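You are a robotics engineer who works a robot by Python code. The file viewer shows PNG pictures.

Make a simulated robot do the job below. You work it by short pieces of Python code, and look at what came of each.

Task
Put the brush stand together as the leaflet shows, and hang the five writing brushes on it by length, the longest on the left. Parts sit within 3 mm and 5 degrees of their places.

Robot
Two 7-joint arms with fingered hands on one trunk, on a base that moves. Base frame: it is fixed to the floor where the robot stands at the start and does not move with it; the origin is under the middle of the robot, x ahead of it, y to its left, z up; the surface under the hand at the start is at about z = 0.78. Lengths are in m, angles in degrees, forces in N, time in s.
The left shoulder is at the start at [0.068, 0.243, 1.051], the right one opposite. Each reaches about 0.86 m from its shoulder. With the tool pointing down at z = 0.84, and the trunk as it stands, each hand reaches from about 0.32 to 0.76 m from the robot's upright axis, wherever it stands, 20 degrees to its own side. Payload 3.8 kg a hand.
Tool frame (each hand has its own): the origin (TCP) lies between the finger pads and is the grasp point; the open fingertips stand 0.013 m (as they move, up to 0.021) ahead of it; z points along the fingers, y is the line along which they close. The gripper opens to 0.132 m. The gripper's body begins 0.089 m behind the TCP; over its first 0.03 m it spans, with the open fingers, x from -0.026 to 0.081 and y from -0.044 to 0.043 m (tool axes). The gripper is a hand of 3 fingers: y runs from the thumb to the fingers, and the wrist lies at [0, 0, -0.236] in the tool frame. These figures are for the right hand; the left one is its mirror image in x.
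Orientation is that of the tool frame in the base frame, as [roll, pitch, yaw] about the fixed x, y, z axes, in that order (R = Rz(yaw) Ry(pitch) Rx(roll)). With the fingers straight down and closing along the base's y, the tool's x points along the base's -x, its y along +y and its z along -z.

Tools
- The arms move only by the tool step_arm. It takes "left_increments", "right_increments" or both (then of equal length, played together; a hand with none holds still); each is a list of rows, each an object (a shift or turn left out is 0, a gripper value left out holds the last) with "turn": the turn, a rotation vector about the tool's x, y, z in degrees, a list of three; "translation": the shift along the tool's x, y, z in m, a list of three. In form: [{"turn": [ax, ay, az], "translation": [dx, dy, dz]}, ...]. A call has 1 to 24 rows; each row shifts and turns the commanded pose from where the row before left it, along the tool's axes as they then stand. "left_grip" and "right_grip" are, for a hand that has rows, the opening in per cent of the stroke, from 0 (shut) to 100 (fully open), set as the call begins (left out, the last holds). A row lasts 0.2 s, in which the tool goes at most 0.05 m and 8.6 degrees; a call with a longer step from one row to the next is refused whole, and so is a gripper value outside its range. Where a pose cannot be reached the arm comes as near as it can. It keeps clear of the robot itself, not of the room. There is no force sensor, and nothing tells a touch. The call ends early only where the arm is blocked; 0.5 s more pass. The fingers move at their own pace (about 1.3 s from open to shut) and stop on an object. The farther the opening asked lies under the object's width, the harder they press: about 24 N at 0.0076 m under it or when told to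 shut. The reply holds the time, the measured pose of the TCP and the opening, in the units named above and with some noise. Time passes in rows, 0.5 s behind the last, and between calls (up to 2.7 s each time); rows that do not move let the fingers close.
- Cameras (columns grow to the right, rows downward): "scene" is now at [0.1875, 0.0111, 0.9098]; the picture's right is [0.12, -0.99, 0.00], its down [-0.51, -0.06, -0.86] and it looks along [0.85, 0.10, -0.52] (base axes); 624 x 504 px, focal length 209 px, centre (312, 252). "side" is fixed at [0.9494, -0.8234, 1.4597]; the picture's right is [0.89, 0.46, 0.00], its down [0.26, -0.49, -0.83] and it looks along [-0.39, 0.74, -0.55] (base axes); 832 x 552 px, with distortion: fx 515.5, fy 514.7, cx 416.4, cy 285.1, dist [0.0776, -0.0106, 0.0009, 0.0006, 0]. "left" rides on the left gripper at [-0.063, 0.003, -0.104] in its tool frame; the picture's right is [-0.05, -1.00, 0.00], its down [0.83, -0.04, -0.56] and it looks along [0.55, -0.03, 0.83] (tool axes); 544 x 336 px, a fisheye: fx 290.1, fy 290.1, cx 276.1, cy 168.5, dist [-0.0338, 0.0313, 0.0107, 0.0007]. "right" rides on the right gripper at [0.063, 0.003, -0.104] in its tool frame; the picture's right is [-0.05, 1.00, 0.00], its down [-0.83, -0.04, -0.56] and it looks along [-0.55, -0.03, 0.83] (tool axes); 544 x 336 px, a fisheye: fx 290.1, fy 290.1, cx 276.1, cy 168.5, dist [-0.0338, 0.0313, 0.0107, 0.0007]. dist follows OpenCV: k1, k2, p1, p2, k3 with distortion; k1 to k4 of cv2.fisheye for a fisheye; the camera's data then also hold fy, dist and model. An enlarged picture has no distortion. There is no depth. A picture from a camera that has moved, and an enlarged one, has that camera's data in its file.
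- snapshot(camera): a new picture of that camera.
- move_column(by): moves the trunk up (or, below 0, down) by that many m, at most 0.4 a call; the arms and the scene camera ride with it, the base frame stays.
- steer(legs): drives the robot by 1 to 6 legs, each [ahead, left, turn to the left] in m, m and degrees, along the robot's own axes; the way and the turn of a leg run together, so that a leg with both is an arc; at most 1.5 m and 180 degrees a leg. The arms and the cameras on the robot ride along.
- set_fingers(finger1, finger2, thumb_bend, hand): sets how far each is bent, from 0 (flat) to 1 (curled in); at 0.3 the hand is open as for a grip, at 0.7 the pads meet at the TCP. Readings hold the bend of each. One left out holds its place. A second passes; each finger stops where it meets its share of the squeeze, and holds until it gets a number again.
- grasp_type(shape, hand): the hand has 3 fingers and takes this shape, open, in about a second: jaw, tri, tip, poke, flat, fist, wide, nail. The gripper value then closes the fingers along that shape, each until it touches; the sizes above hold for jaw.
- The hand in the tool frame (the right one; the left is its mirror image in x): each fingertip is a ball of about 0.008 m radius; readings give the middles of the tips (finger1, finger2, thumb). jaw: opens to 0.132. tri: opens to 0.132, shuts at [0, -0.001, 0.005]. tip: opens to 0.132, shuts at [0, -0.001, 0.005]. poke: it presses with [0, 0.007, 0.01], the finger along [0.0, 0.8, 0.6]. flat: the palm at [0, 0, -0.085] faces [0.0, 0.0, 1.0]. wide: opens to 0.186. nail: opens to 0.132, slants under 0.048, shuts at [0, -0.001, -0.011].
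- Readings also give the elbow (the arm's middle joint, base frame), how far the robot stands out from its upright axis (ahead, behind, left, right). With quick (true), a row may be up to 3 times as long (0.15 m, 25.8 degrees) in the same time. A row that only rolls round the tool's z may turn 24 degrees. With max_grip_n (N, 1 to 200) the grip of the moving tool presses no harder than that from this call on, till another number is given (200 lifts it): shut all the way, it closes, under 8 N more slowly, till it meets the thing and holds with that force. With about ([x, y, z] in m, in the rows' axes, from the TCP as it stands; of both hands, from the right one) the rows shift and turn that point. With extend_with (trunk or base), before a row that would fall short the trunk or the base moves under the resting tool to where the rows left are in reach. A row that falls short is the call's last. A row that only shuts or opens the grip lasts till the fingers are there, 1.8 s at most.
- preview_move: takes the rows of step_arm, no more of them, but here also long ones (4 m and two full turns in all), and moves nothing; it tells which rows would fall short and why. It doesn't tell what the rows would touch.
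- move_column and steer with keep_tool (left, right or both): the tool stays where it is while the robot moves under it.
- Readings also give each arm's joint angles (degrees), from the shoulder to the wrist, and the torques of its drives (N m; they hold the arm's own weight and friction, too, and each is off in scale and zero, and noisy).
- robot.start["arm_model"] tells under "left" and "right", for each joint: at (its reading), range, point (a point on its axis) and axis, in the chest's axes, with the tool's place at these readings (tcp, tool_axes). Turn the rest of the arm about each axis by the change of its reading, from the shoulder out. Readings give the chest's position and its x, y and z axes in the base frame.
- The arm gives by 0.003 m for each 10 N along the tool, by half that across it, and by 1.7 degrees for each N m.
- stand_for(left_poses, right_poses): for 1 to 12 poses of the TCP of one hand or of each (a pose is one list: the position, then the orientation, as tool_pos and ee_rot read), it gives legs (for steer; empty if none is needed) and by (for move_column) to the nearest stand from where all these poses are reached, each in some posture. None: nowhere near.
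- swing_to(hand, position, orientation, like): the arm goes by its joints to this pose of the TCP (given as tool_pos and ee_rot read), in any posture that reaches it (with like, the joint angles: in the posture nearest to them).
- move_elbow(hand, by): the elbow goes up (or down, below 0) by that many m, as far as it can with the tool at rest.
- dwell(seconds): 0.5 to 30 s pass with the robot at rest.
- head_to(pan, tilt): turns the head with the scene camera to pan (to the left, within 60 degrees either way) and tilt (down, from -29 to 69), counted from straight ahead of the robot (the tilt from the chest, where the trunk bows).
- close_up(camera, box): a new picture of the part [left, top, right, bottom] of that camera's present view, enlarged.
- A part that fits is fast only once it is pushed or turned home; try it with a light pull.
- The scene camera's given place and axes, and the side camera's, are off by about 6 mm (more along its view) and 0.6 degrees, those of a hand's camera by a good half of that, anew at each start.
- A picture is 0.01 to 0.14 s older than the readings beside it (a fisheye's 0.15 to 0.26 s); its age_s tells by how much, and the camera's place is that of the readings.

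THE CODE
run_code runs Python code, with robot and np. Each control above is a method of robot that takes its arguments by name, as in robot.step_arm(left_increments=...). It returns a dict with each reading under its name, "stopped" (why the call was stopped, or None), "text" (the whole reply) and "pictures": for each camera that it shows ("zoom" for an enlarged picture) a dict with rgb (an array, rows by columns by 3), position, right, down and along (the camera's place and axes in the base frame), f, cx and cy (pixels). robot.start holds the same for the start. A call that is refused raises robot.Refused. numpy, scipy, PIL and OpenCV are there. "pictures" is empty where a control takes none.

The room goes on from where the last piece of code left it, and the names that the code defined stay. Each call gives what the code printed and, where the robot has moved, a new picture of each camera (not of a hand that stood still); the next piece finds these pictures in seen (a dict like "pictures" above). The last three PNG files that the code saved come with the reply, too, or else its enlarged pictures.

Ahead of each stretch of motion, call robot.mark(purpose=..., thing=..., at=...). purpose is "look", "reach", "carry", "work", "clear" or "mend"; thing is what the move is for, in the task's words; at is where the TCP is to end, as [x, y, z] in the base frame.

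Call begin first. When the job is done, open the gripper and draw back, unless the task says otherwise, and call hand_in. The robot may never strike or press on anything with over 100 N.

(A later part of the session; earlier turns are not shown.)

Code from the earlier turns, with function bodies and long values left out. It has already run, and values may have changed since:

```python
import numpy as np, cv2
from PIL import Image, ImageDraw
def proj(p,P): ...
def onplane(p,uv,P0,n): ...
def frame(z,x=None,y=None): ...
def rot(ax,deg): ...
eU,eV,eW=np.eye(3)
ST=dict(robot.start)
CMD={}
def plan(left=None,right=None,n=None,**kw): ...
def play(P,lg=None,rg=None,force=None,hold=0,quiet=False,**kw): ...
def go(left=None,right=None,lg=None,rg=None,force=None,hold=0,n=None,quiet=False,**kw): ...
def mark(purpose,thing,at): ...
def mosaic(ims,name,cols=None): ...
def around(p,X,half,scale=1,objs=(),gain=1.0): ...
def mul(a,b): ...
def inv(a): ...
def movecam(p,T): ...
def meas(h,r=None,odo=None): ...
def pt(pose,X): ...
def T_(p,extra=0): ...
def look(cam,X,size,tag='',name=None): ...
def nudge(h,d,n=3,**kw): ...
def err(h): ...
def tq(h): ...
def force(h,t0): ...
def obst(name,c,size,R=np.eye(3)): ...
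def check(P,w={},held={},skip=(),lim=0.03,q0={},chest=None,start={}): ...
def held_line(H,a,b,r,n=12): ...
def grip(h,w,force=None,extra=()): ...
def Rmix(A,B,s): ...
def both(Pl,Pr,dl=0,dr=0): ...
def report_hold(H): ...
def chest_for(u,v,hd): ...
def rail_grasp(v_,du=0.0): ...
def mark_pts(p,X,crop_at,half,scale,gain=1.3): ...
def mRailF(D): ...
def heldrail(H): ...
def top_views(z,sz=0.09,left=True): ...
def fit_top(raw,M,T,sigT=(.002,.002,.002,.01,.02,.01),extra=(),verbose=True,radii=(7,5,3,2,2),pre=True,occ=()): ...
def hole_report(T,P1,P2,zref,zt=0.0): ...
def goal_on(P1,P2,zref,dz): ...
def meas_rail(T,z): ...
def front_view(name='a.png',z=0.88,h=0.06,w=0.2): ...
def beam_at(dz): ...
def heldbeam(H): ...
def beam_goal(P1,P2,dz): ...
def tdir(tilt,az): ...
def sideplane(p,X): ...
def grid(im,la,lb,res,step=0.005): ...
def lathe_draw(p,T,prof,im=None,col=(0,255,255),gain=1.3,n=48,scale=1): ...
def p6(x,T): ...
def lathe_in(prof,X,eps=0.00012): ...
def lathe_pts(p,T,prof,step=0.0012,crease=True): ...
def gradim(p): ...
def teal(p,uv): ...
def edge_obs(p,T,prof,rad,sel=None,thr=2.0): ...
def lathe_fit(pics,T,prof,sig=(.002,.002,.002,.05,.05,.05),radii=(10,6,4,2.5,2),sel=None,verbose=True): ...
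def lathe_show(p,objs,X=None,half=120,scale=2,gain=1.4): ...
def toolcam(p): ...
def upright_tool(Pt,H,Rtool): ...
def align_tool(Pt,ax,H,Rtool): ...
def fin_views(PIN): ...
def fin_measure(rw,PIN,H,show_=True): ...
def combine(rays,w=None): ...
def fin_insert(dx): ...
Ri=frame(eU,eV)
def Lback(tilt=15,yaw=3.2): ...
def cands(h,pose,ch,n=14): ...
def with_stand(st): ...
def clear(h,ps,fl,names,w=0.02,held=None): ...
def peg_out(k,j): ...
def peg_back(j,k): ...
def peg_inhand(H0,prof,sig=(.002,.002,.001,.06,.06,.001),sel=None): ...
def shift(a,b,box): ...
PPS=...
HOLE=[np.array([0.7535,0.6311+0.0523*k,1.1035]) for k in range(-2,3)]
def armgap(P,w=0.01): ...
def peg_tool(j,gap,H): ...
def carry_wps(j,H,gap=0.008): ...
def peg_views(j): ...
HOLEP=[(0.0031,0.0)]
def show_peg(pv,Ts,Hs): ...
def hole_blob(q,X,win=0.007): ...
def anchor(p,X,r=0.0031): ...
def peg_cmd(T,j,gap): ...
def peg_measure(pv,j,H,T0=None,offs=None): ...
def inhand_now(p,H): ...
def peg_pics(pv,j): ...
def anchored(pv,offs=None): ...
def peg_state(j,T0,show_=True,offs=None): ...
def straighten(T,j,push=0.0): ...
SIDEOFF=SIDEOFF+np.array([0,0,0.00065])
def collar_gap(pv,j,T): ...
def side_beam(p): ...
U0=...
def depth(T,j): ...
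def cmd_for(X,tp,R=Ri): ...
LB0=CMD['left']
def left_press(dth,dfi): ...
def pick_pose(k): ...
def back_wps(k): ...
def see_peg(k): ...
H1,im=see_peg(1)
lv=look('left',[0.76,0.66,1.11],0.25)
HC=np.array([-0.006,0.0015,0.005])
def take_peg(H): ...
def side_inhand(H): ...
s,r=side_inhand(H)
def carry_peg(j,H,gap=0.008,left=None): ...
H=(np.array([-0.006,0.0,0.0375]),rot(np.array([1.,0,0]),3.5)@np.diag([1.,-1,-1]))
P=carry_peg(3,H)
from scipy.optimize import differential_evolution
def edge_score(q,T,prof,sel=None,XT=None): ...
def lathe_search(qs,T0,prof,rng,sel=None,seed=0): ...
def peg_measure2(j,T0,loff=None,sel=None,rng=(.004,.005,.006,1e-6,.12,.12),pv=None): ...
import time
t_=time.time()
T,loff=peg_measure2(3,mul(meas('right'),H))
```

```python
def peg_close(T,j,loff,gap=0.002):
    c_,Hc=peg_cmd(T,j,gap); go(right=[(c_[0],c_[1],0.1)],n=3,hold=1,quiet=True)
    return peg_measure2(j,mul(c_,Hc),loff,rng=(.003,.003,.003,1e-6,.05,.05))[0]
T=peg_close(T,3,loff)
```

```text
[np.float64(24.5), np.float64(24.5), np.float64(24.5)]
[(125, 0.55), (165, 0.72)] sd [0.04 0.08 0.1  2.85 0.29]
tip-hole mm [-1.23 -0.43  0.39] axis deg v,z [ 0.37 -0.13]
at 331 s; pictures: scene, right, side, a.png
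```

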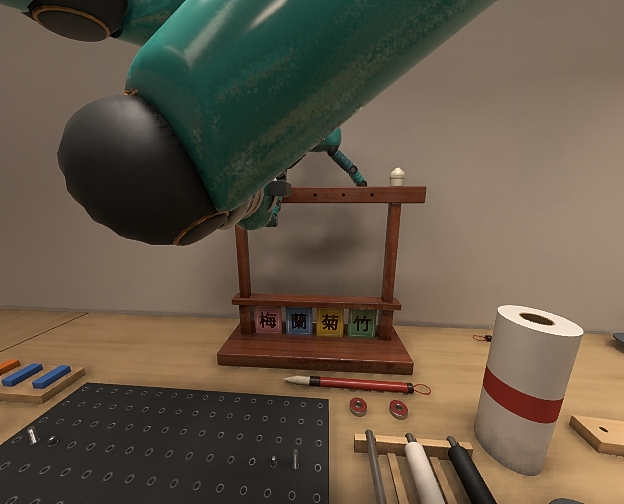

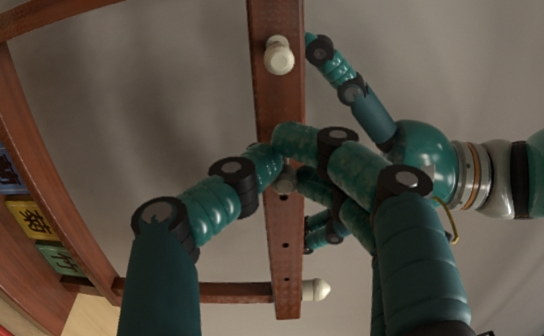

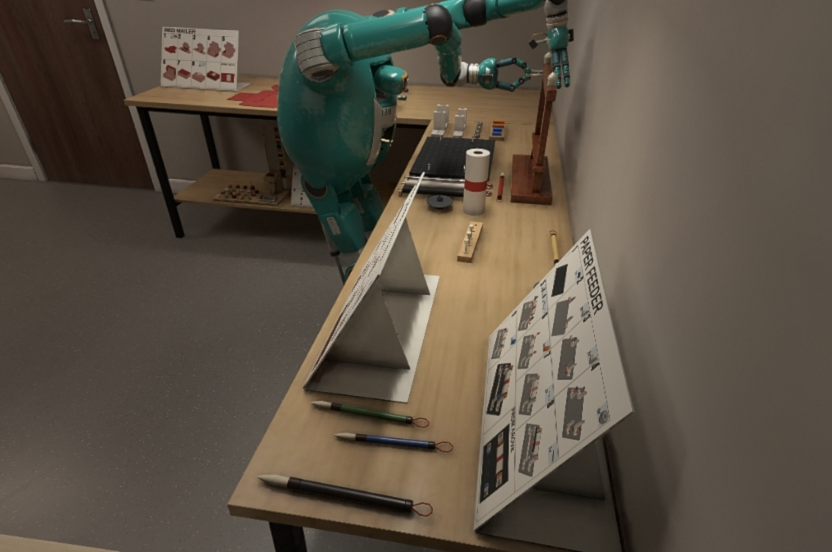

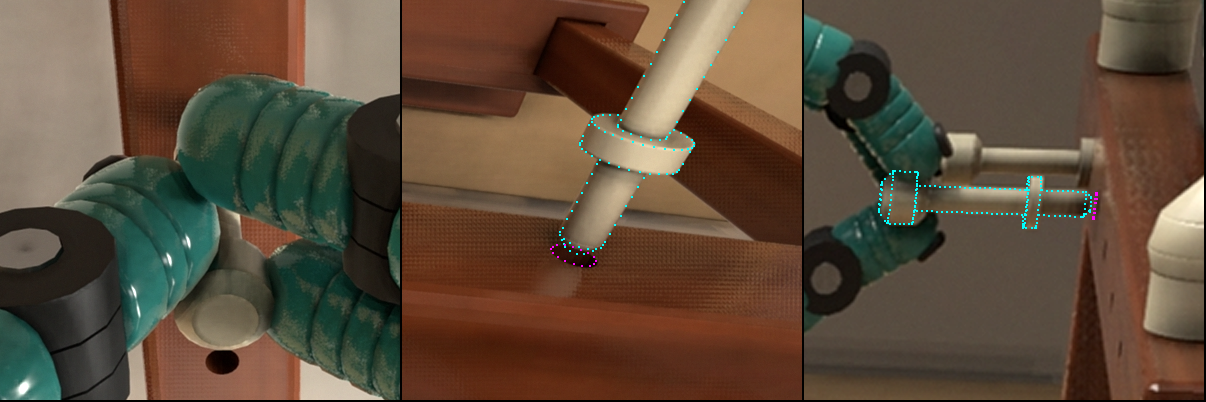

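```python
def peg_start(T,j,loff,push=0.0056):
    tip=pt(T,[0,0,-0.0129])-HOLE[j]; p,R=CMD['right']; t0=tq('right'); a=p+np.array([-tip[0]*0.6,-tip[1],-tip[2]])
    b=a+eU*(-tip[0]*0.4+push); mark('work','peg',b)
    play({'right':[(a,R)]+[(a+(b-a)*s,R) for s in (0.33,0.66,1.0)]},quiet=True); print(force('right',t0))
    T=peg_measure2(j,(HOLE[j]-eU*(0.0129-0.005),T[1]),loff,sel=lambda X:X[:,2]>-0.007,rng=(.004,.003,.002,1e-6,.1,.1))[0]; return T,depth(T,j)
T,d=peg_start(T,3,loff)
```

```text
[4.6 0.6 0.1]
[np.float64(22.3), np.float64(22.3), np.float64(22.3)]
[(107, 0.68), (107, 0.5)] sd [0.04 0.08 0.11 2.85 0.36]
tip-hole mm [ 2.77  2.53 -0.54] axis deg v,z [1.57 0.24]
beam back mm [1.1 3.6] depth mm -0.1
at 332 s; pictures: scene, right, side, a.png
```

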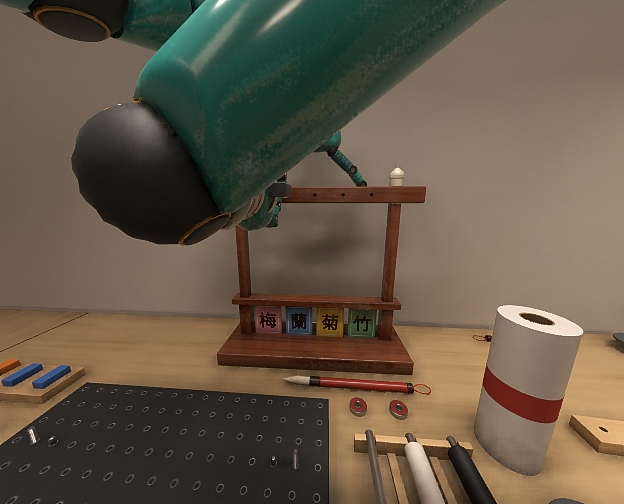

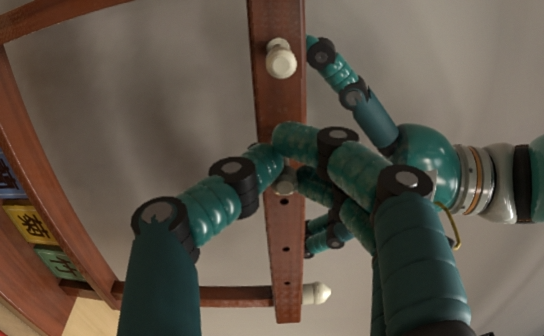

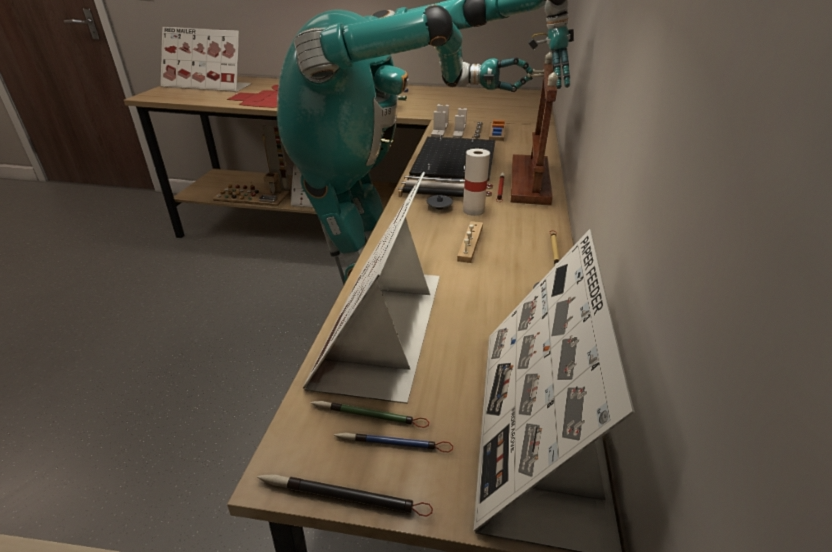

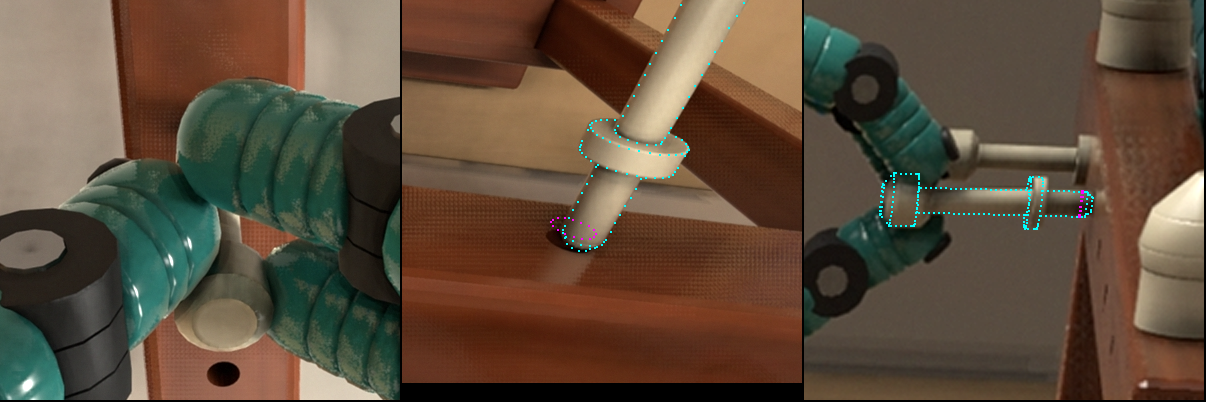

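```python
mark('mend','peg',CMD['right'][0])
p,R=CMD['right']
play({'right':[(p-eU*0.003,R),(p+[-0.0058,-0.0004,0],R),(p+[-0.0068,-0.0015,0],R)]},hold=1,quiet=True)
T,loff=peg_measure2(3,(T[0]+[-0.005,-0.002,0],T[1]),None,rng=(.003,.003,.003,1e-6,.05,.05)); print(side_beam(None)-U0,err('right'),err('left'))
```

```text
left hole seen off by [1.29 0.35 0.8 ]
[np.float64(23.7), np.float64(23.7), np.float64(23.4)]
[(125, 0.94), (153, 0.52)] sd [0.04 0.08 0.1  2.84 0.32]
tip-hole mm [-1.84 -0.04 -0.31] axis deg v,z [0.79 0.48]
[-0.      0.0003] [-0.4162 -0.0566 -3.0679] [ 1.7178 -0.363  -0.1   ]
at 333 s; pictures: scene, right, side, a.png
```

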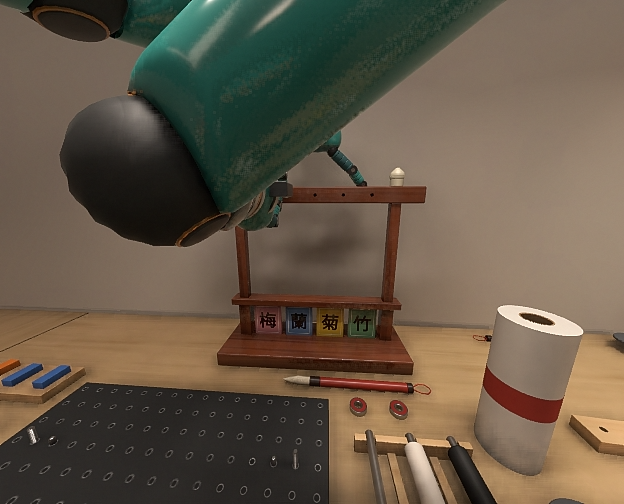

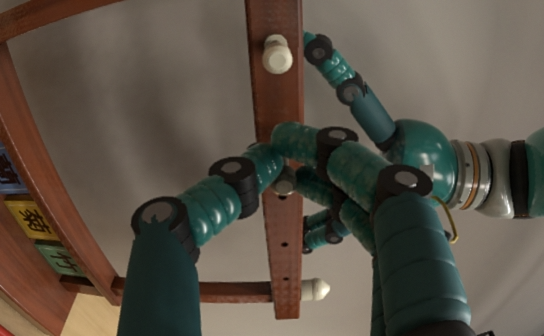

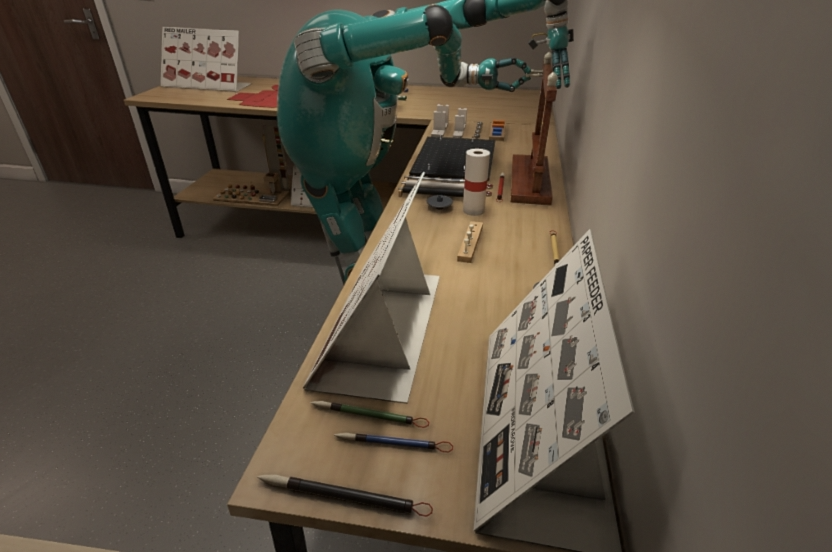

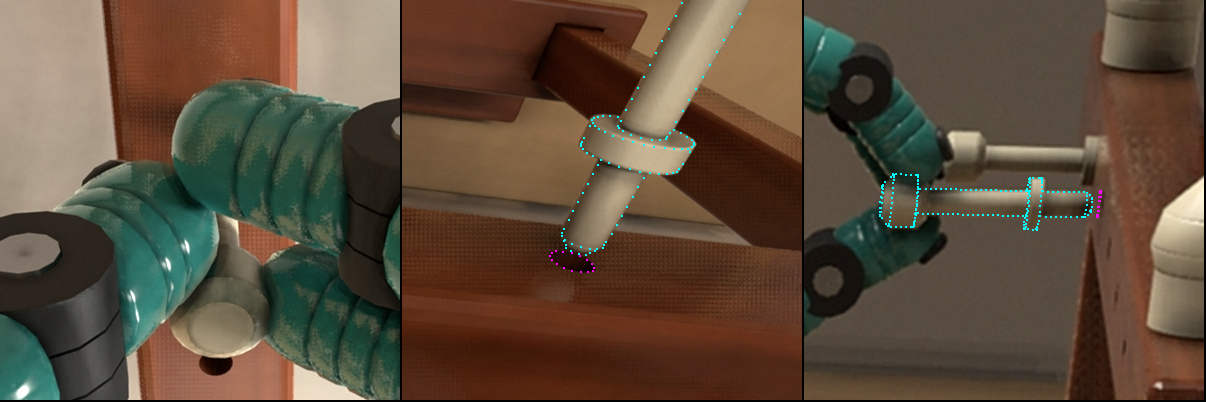

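```python
t0=tq('right'); nudge('right',[0.003,0,0.0003],3,quiet=True); print(force('right',t0))
T,_=peg_measure2(3,(T[0]+[0.003,0,0],T[1]),loff,sel=lambda X:X[:,2]>-0.0105,rng=(.003,.003,.003,1e-6,.05,.05)); depth(T,3); print(err('right'))
lz=look('left',HOLE[3],0.03); mosaic([Image.open('a.png'),around(T_(lz),HOLE[3],100,2,(),1.8)],'a.png',cols=2)
```

```text
[-0.4 -0.1 -0.3]
[np.float64(22.2), np.float64(22.2), np.float64(22.3)]
[(109, 0.53), (119, 0.81)] sd [0.04 0.08 0.11 2.85 0.33]
tip-hole mm [ 0.53 -1.13 -0.15] axis deg v,z [0.58 0.49]
beam back mm [0.2 0.6] depth mm 0.1
[-1.672  -0.8362 -2.1679]
at 334 s; pictures: scene, side, a.png
```

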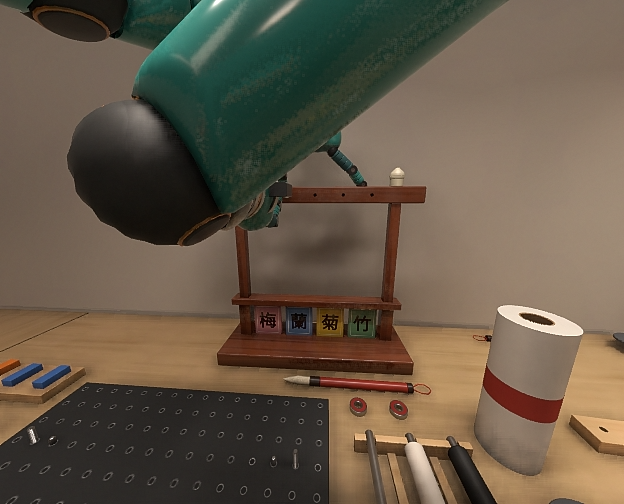

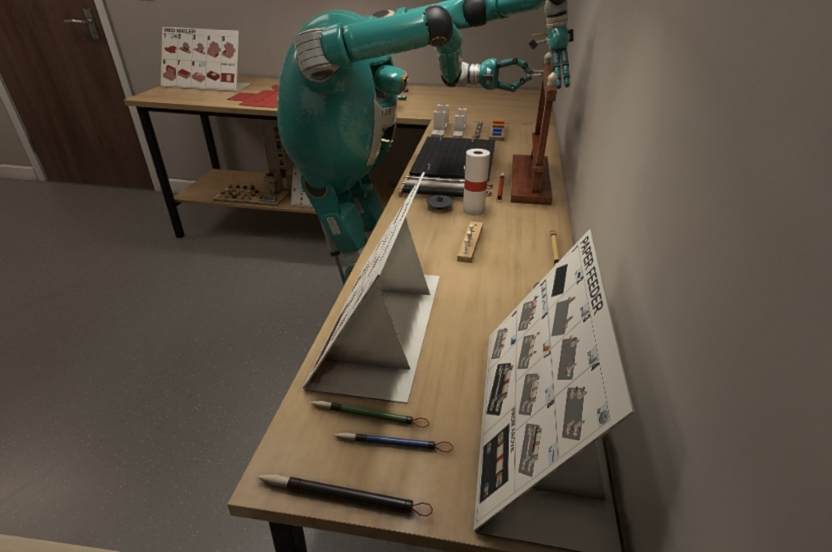

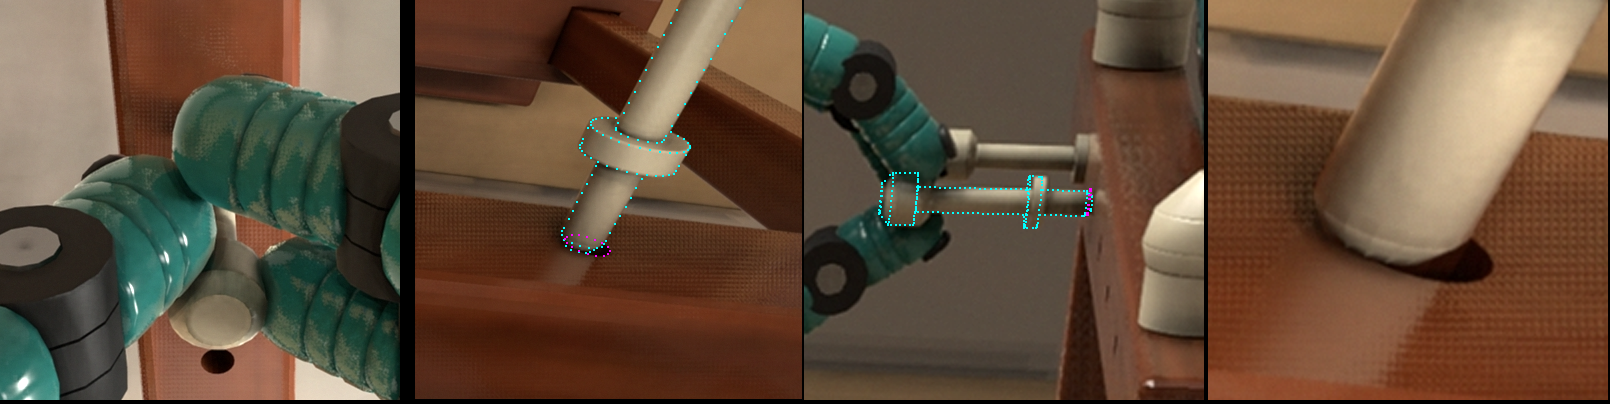

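```python
nudge('right',[0.0003,0.0015,0],2,hold=1,quiet=True); print(force('right',t0),err('right'))
def mouth(j,extra=()):
    lz=look('left',HOLE[j],0.03); sz=look('side',HOLE[j]-eU*0.01,0.05)
    mosaic([around(T_(lz),HOLE[j]+loff,100,2,(),1.8),around(T_(sz),HOLE[j]-eU*0.012,66,3,(),1.8)]+list(extra),'a.png',cols=3)
mouth(3)
```

```text
[-0.7  0.1 -0. ] [-0.5309 -0.1768 -0.6679]
at 335 s; pictures: scene, side, a.png
```

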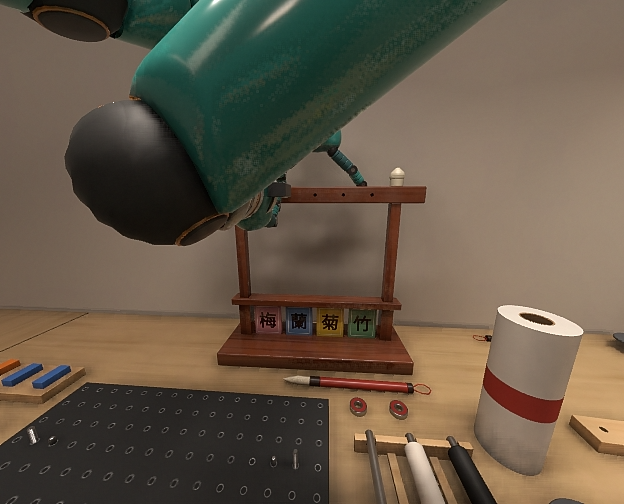

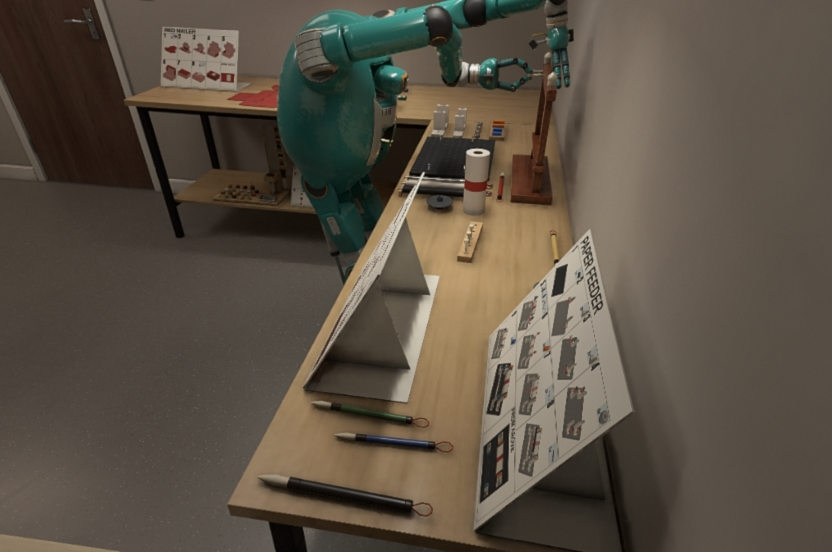

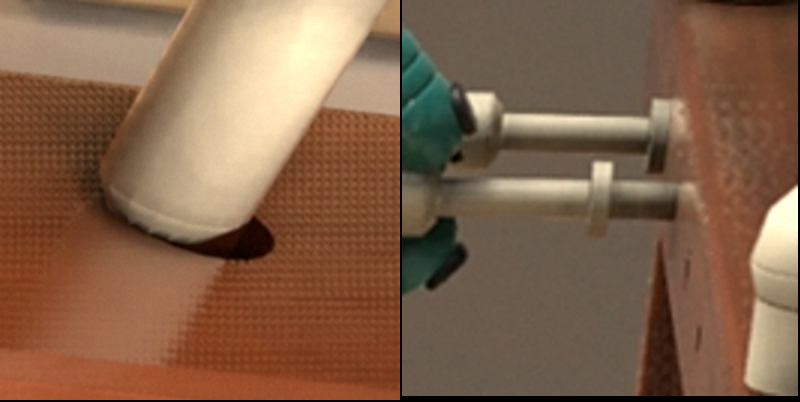

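```python
LREF=LB0
def lcam(p): return movecam(toolcam(p),LREF)
def hole_seen(p,j,guess=np.zeros(3)):
    q=lcam(p); uv=hole_blob(q,HOLE[j]+guess); return onplane(q,uv,HOLE[j],eW)-HOLE[j]
l2=look('left',HOLE[2],0.05)
print('before',hole_seen(lv,2)*1000,'now',hole_seen(l2,2)*1000, side_beam(None)-U0)
```

```text
before [1.4493 0.2518 0.    ] now [1.9961 0.2178 0.    ] [-0.0001  0.0001]
at 335 s; pictures: none, as the robot has not moved
```

```python
q_a=np.array(ST['right_joint angles'])
nudge('right',[0.0018,0.0,0],3,quiet=True); print(force('right',t0),err('right'),np.array(ST['right_joint angles'])-q_a)
print(side_beam(None)-U0); mouth(3)
```

```text
[ 0.9  0.3 -0.1] [-0.9769  0.7488 -1.0679] [ 0.  -0.1  0.1 -0.4  0.   0.3 -0.1]
[0.0004 0.0007]
at 336 s; pictures: scene, side, a.png
```

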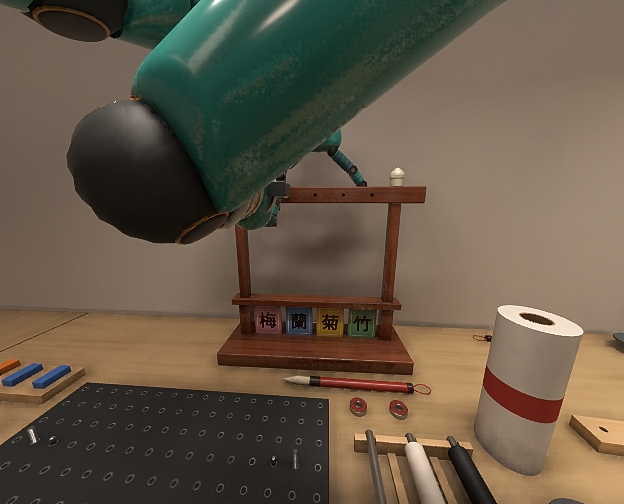

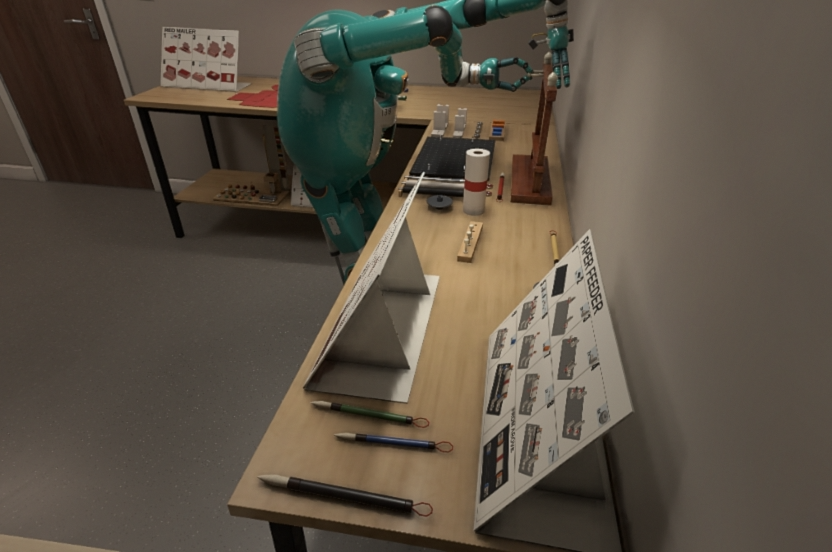

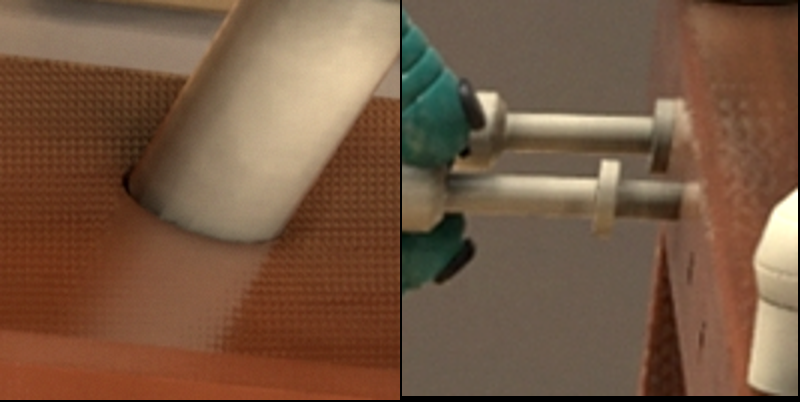

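```python
mark('work','peg',CMD['right'][0]+eU*0.005)
nudge('right',[0.0048,0.0,0],3,quiet=True); print(force('right',t0),err('right'))
T,_=peg_measure2(3,(HOLE[3]-eU*(0.0129-0.005),T[1]),loff,sel=lambda X:X[:,2]>-0.007,rng=(.004,.003,.002,1e-6,.1,.1)); d=depth(T,3)
```

```text
[ 2.3  0.1 -0.3] [-0.7484  0.6856 -3.1679]
[np.float64(22.4), np.float64(22.4), np.float64(22.4)]
[(105, 0.63), (137, 0.98)] sd [0.04 0.1  0.13 2.83 0.49]
tip-hole mm [ 6.58 -0.17  0.76] axis deg v,z [-3.14  5.03]
beam back mm [1.1 3.6] depth mm 3.8
at 337 s; pictures: scene, right, side, a.png
```

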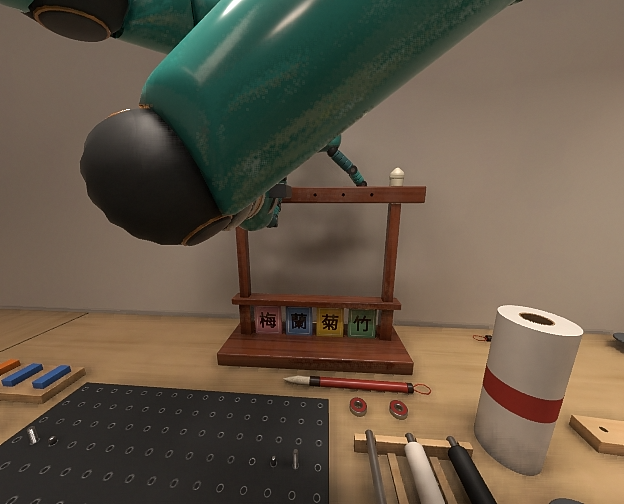

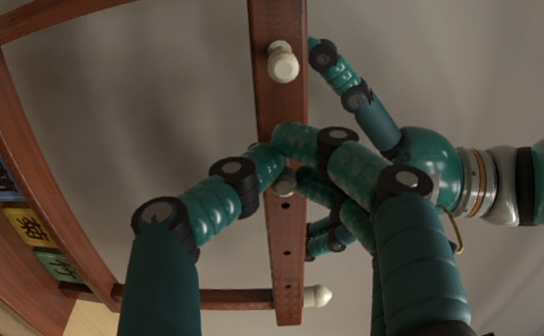

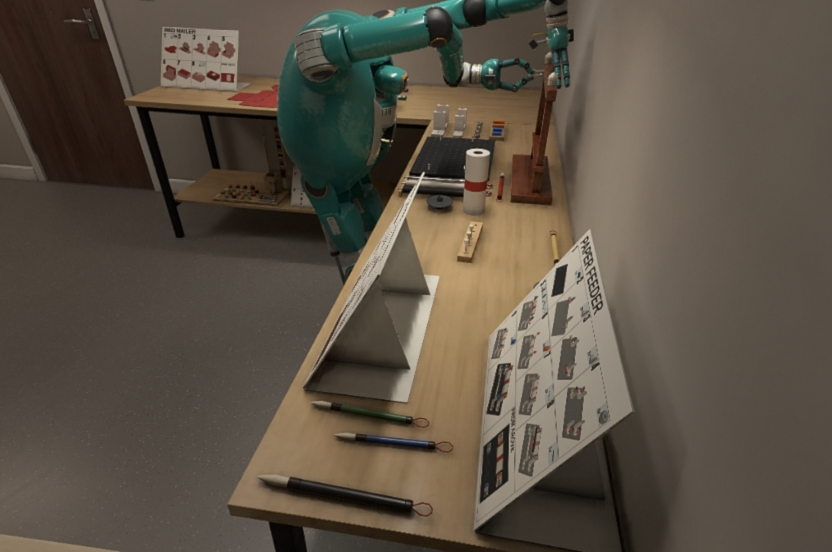

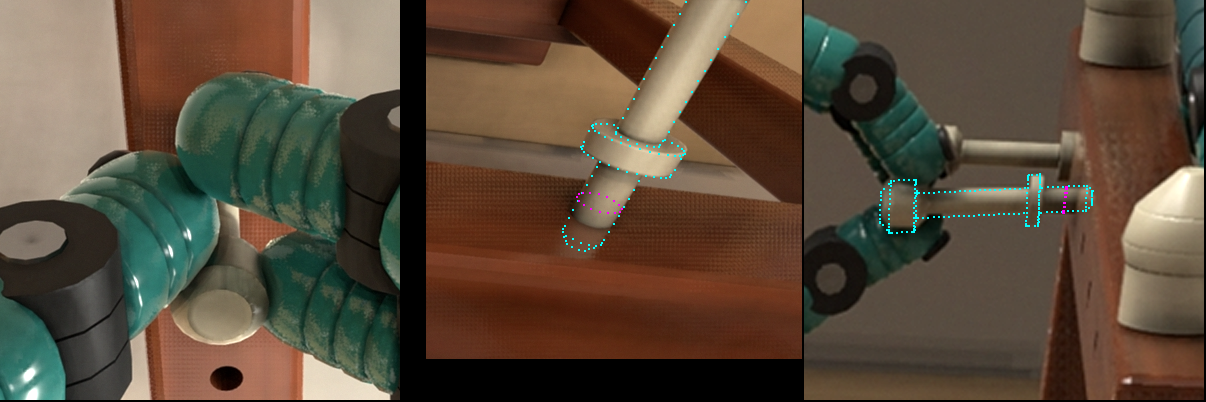

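```python
PUSH=np.array([-0.0005,-0.0190,0.0135])
def to_thumb(j,T,d):
    p,R=CMD['right']; hd=pt(T,[0,0,0.039]); hd[0]=HOLE[j][0]-(0.0519-d); hd[1:]=HOLE[j][1:]+(hd[1:]-HOLE[j][1:])*0.7
    go(right=[(p-eU*0.003,R,0.1)],n=2,rg=0.02,quiet=True)
    p2=hd-eU*0.0035-Ri@PUSH+np.array([0.0008,0,0.0012])
    go(right=[(np.array([p2[0]-0.001,p[1],p[2]+0.003]),Rmix(R,Ri,0.5),0.25),(p2,Ri,0.2)],quiet=True)
    T,_=peg_measure2(j,(HOLE[j]-eU*(0.0129-d),T[1]),loff,sel=lambda X:X[:,2]>-0.007,rng=(.003,.003,.002,1e-6,.1,.1)); d=depth(T,j)
    pv=peg_views(j); rel=pt(mul(inv(meas('right')),T),[0,0,0.039]); print('head end in tool',(rel*1000).round(1))
    mosaic([Image.open('a.png'),peg_pics(pv,j)[2]],'a.png',cols=2); return T,d,rel
T,d,rel=to_thumb(3,T,d)
```

```text
[np.float64(23.7), np.float64(23.7), np.float64(23.7)]
[(110, 0.61), (171, 0.66)] sd [0.03 0.07 0.1  2.77 0.33]
tip-hole mm [ 4.37 -0.09  0.02] axis deg v,z [-2.13  3.57]
beam back mm [-0.   0.3] depth mm 4.2
head end in tool [ -1.7 -18.   17.3]
at 339 s; pictures: scene, right, side, a.png
```

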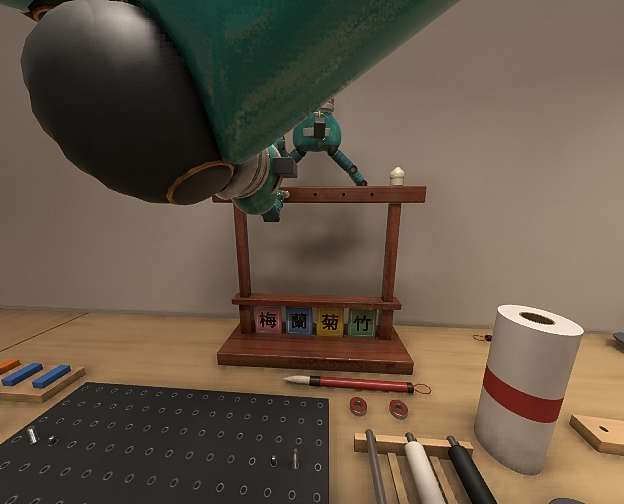

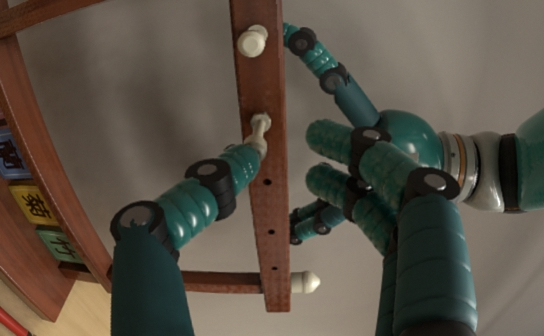

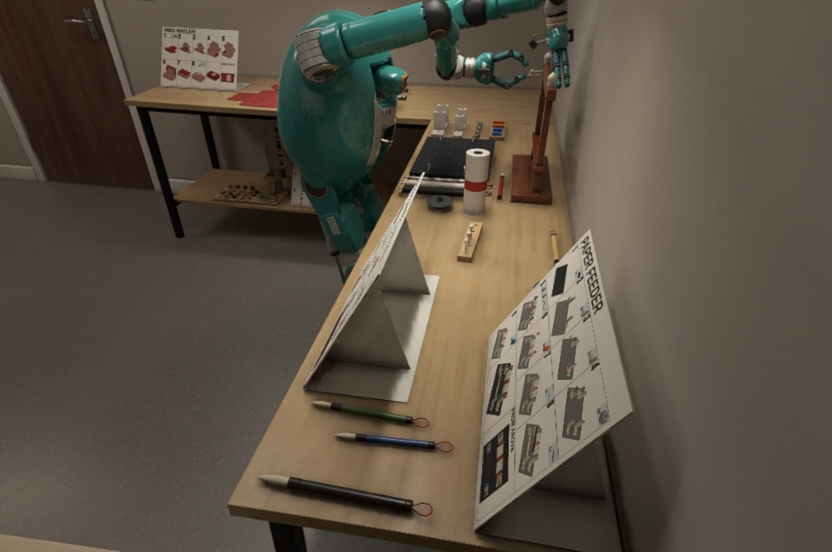

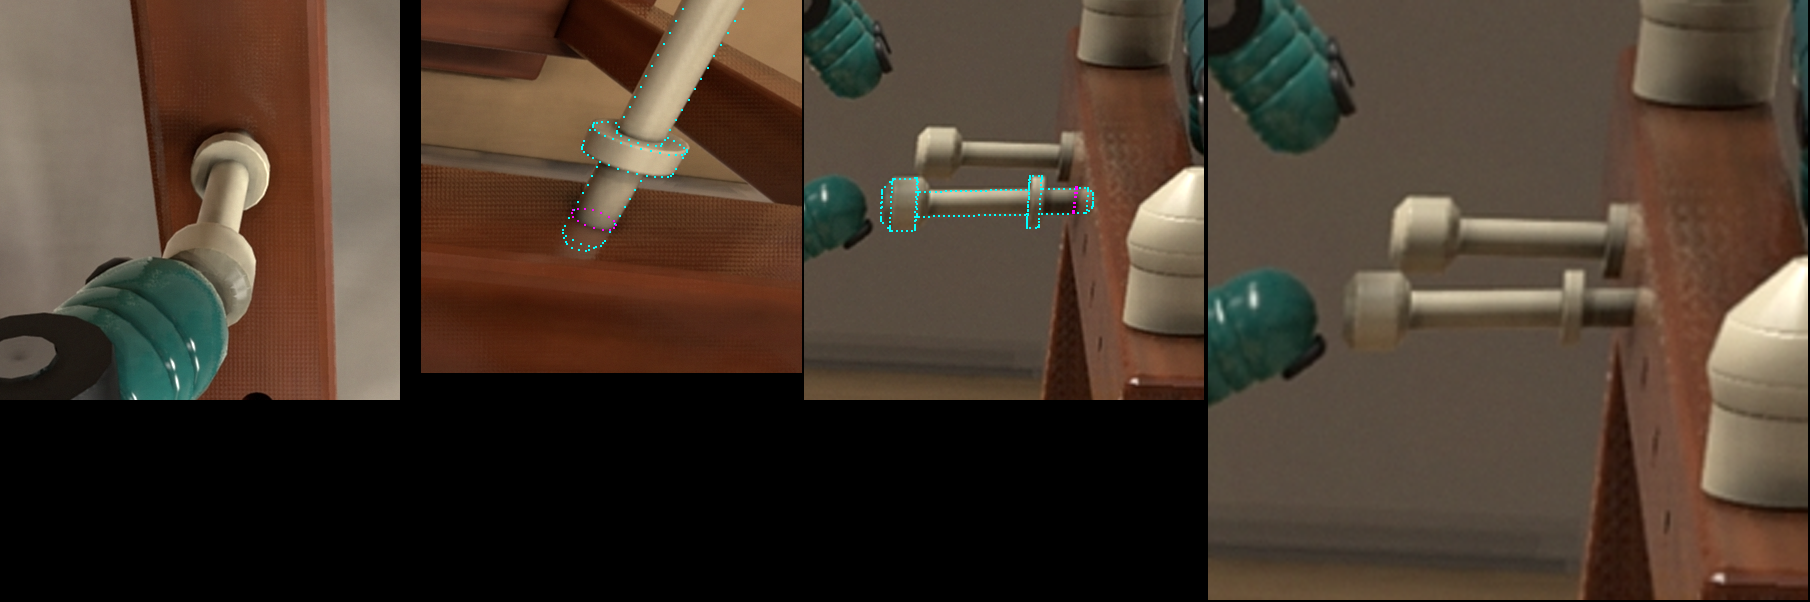

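```python
def press_home(j,T,d,rel,dth,dfi,extra=0.008):
    p,R=CMD['right']; t0=tq('right'); t0l=tq('left')
    a=p+R@np.array([rel[0]+0.0005,rel[1]+0.0188,rel[2]-0.0135]); hd=pt(T,[0,0,0.039])-HOLE[j]
    b=a+np.array([0.0129-d+extra,-hd[1]*0.6,-hd[2]*0.5]); mark('work','peg',b)
    S=np.linspace(0,1,7)[1:]
    Pr=[(p+(a-p)*0.6,R),(a,R)]+[(a+(b-a)*s,R) for s in S]; Pl=[LB0,LB0]+[left_press(dth*s,dfi*s) for s in S]
    play({'left':Pl,'right':Pr},quiet=True); print(force('right',t0),force('left',t0l),side_beam(None)-U0)
    mosaic(peg_pics(peg_views(j),j),'a.png',cols=3)
press_home(3,T,d,rel,0.007,0.003)
```

```text
[16.6  0.6  3.1] [-13.2   1.8  -1.1] [-0.0004  0.0027]
at 341 s; pictures: scene, right, side, a.png
```

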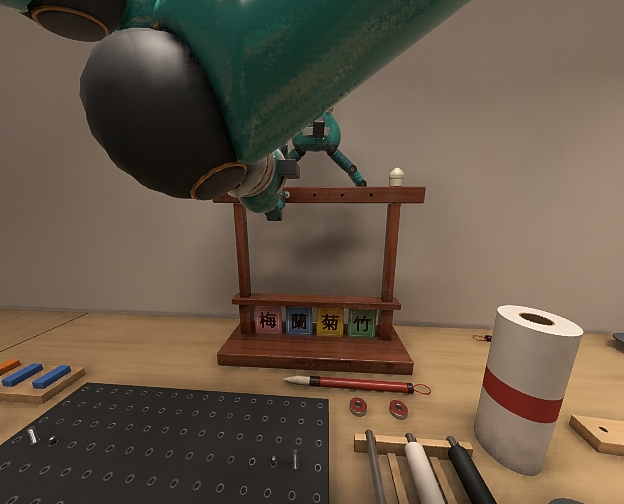

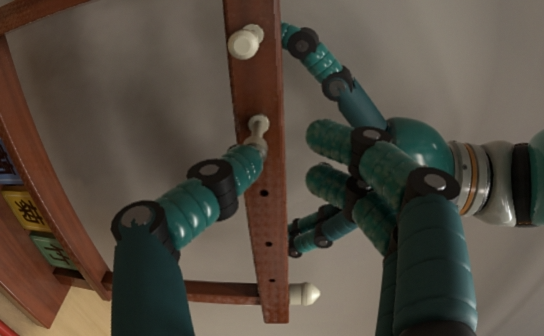

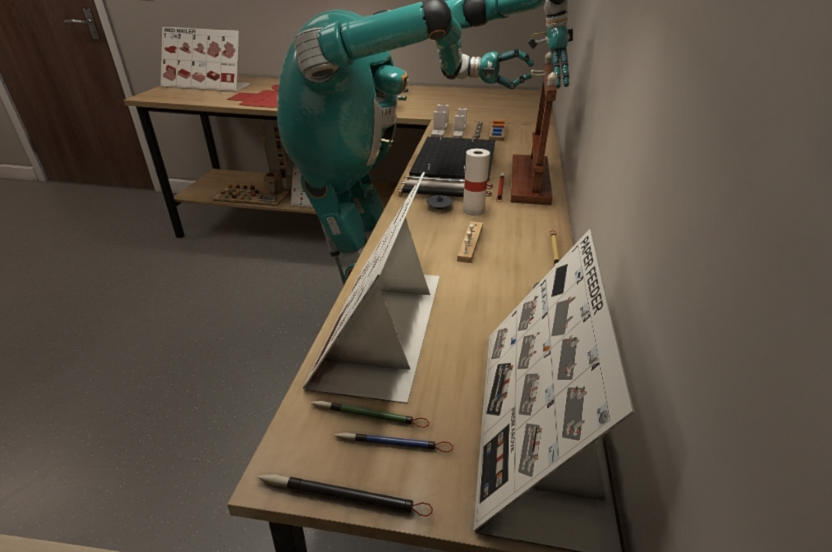

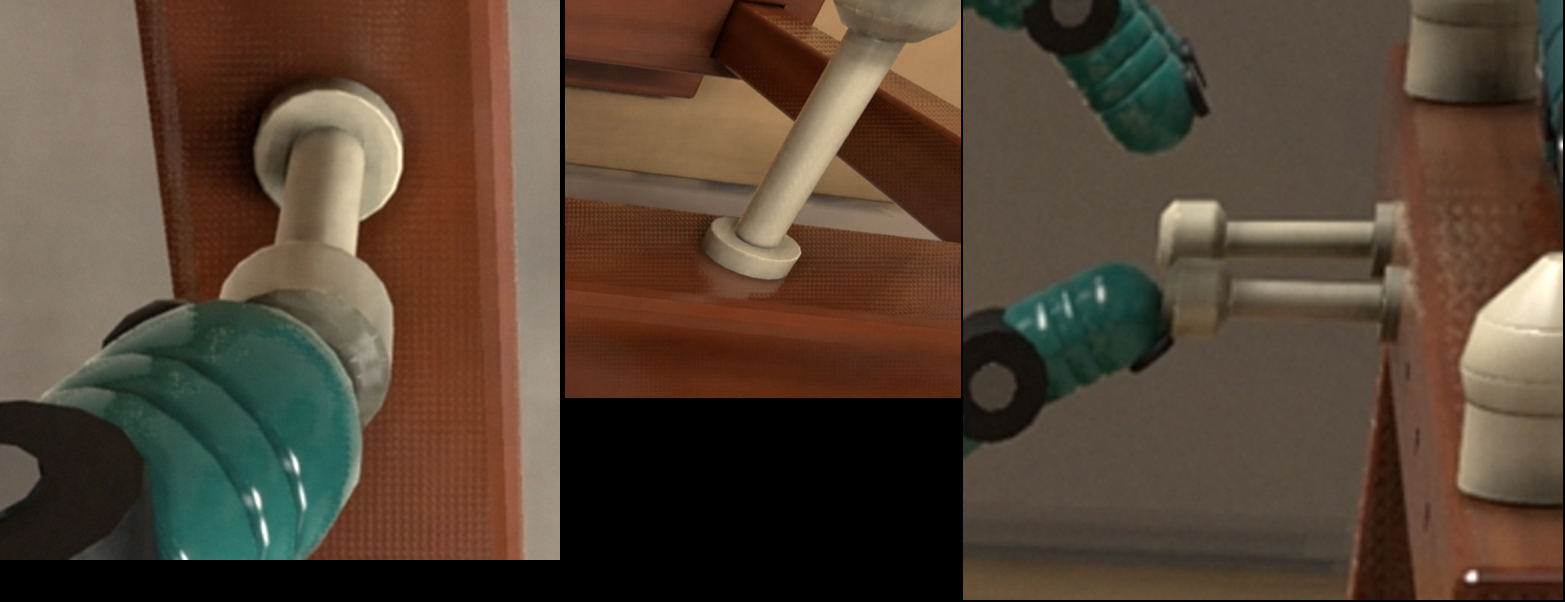

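```python
def next_peg(k,j_done):
    obst('peg%d'%j_done,HOLE[j_done]-eU*0.02,[0.04,0.012,0.012])
    Pr=plan(right=back_wps(k))['right']; Pl=plan(left=[LB0],n=3)['left']; P=both(Pl,Pr); check({'right':Pr},{'right':0.024}); print(min(armgap(Pr,0.024)))
    mark('reach','peg',pick_pose(k)); play(P,rg=0.022,hold=1,quiet=True)
    H1,im=see_peg(k); print(side_beam(None)-U0); return H1,im
H1,im=next_peg(2,3); mosaic([im],'a.png')
```

```text
right 21 rows; ik err 0.0 q end [ 101.   66. -117.   79.  114.  -57.   12.] J5 17.0 115.0 J6 -96.0 -46.0 J7 12.0 127.0 {'pegs': (8, 20), 'peg3': (-8, 0)}
  arms apart 22 0
22
[(151, 0.48)] sd [0.23 0.04 0.51 0.08 0.13]
peg (cmd frame) [0.5903 0.1612 0.7981] [-0.0002  0.0035] err [-0.7027  1.0737 -1.    ]
[0.     0.0002]
at 346 s; pictures: scene, right, side, a.png
```

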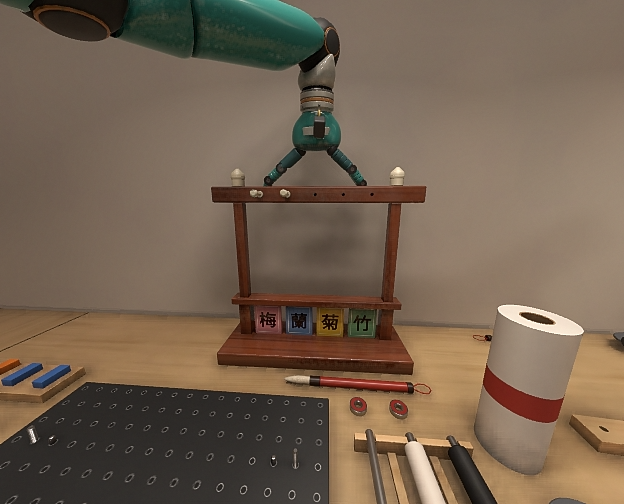

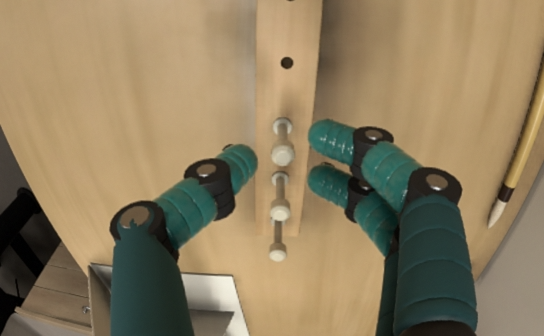

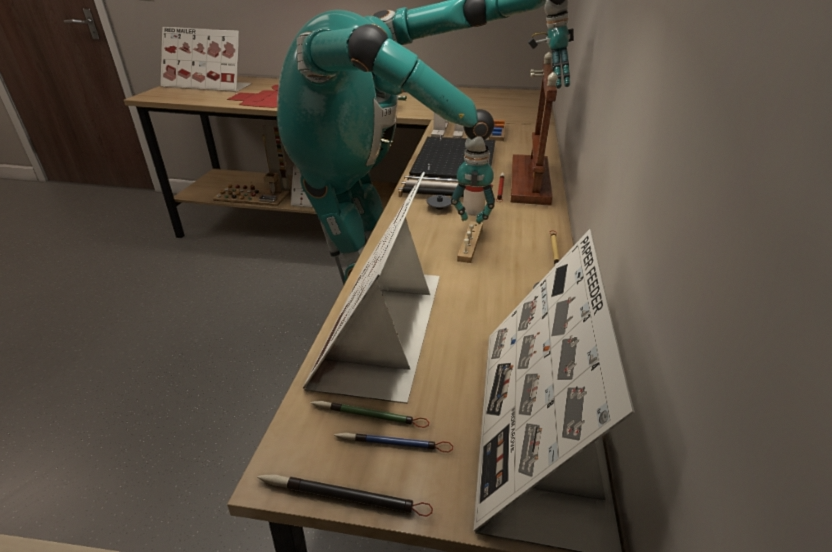

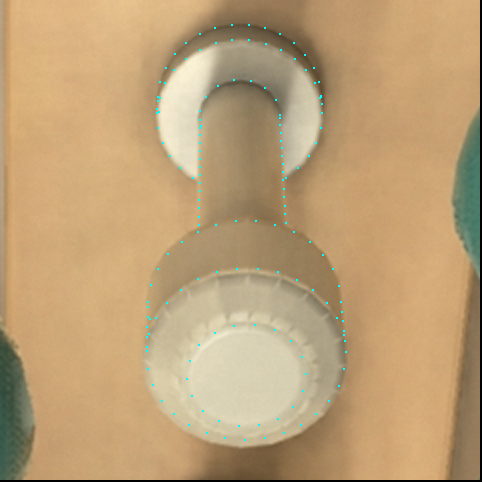

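```python
def take_peg(H,k):
    p,R=CMD['right']; g=p+R@(pt(H,[0,0,0.0335])-HC); g=0.55*g+0.45*(pick_pose(k)+[-0.0003,-0.0002,0.0002]); print('grip at',g)
    go(right=[(g+[0,0,0.012],R,0.3),(g,R,0.2)],rg=0.02,quiet=True)
    grip('right',0.002,force=10,extra=[0,0]); print(ST['right_fingertips'])
    H=(np.array([-0.006,0.0,0.0375]),rot(np.array([1.,0,0]),2.5)@np.diag([1.,-1,-1]))
    s,r=side_inhand(H); mosaic([around(T_(s),pt(mul(meas('right'),H),[0,0,0.02]),100,2,(),1.4),around(toolcam(r),pt(H,[0,0,0.025]),200,1,(),1.3)],'a.png'); return H
H=take_peg(H1,2)
```

```text
grip at [0.5893 0.168  0.8359]
right p [0.589  0.1682 0.8348] err mm [-0.4  0.3 -1.1] deg [0.2  0.1  0.03] w 0.0026 q [ 100   64 -121   78  116  -53   11] elb [0.34 0.15 1.24]
[[0.0118, 0.0034, 0.0026], [-0.0129, 0.0133, 0.0054], [0.0002, -0.0075, 0.0037]]
at 348 s; pictures: scene, right, side, a.png
```

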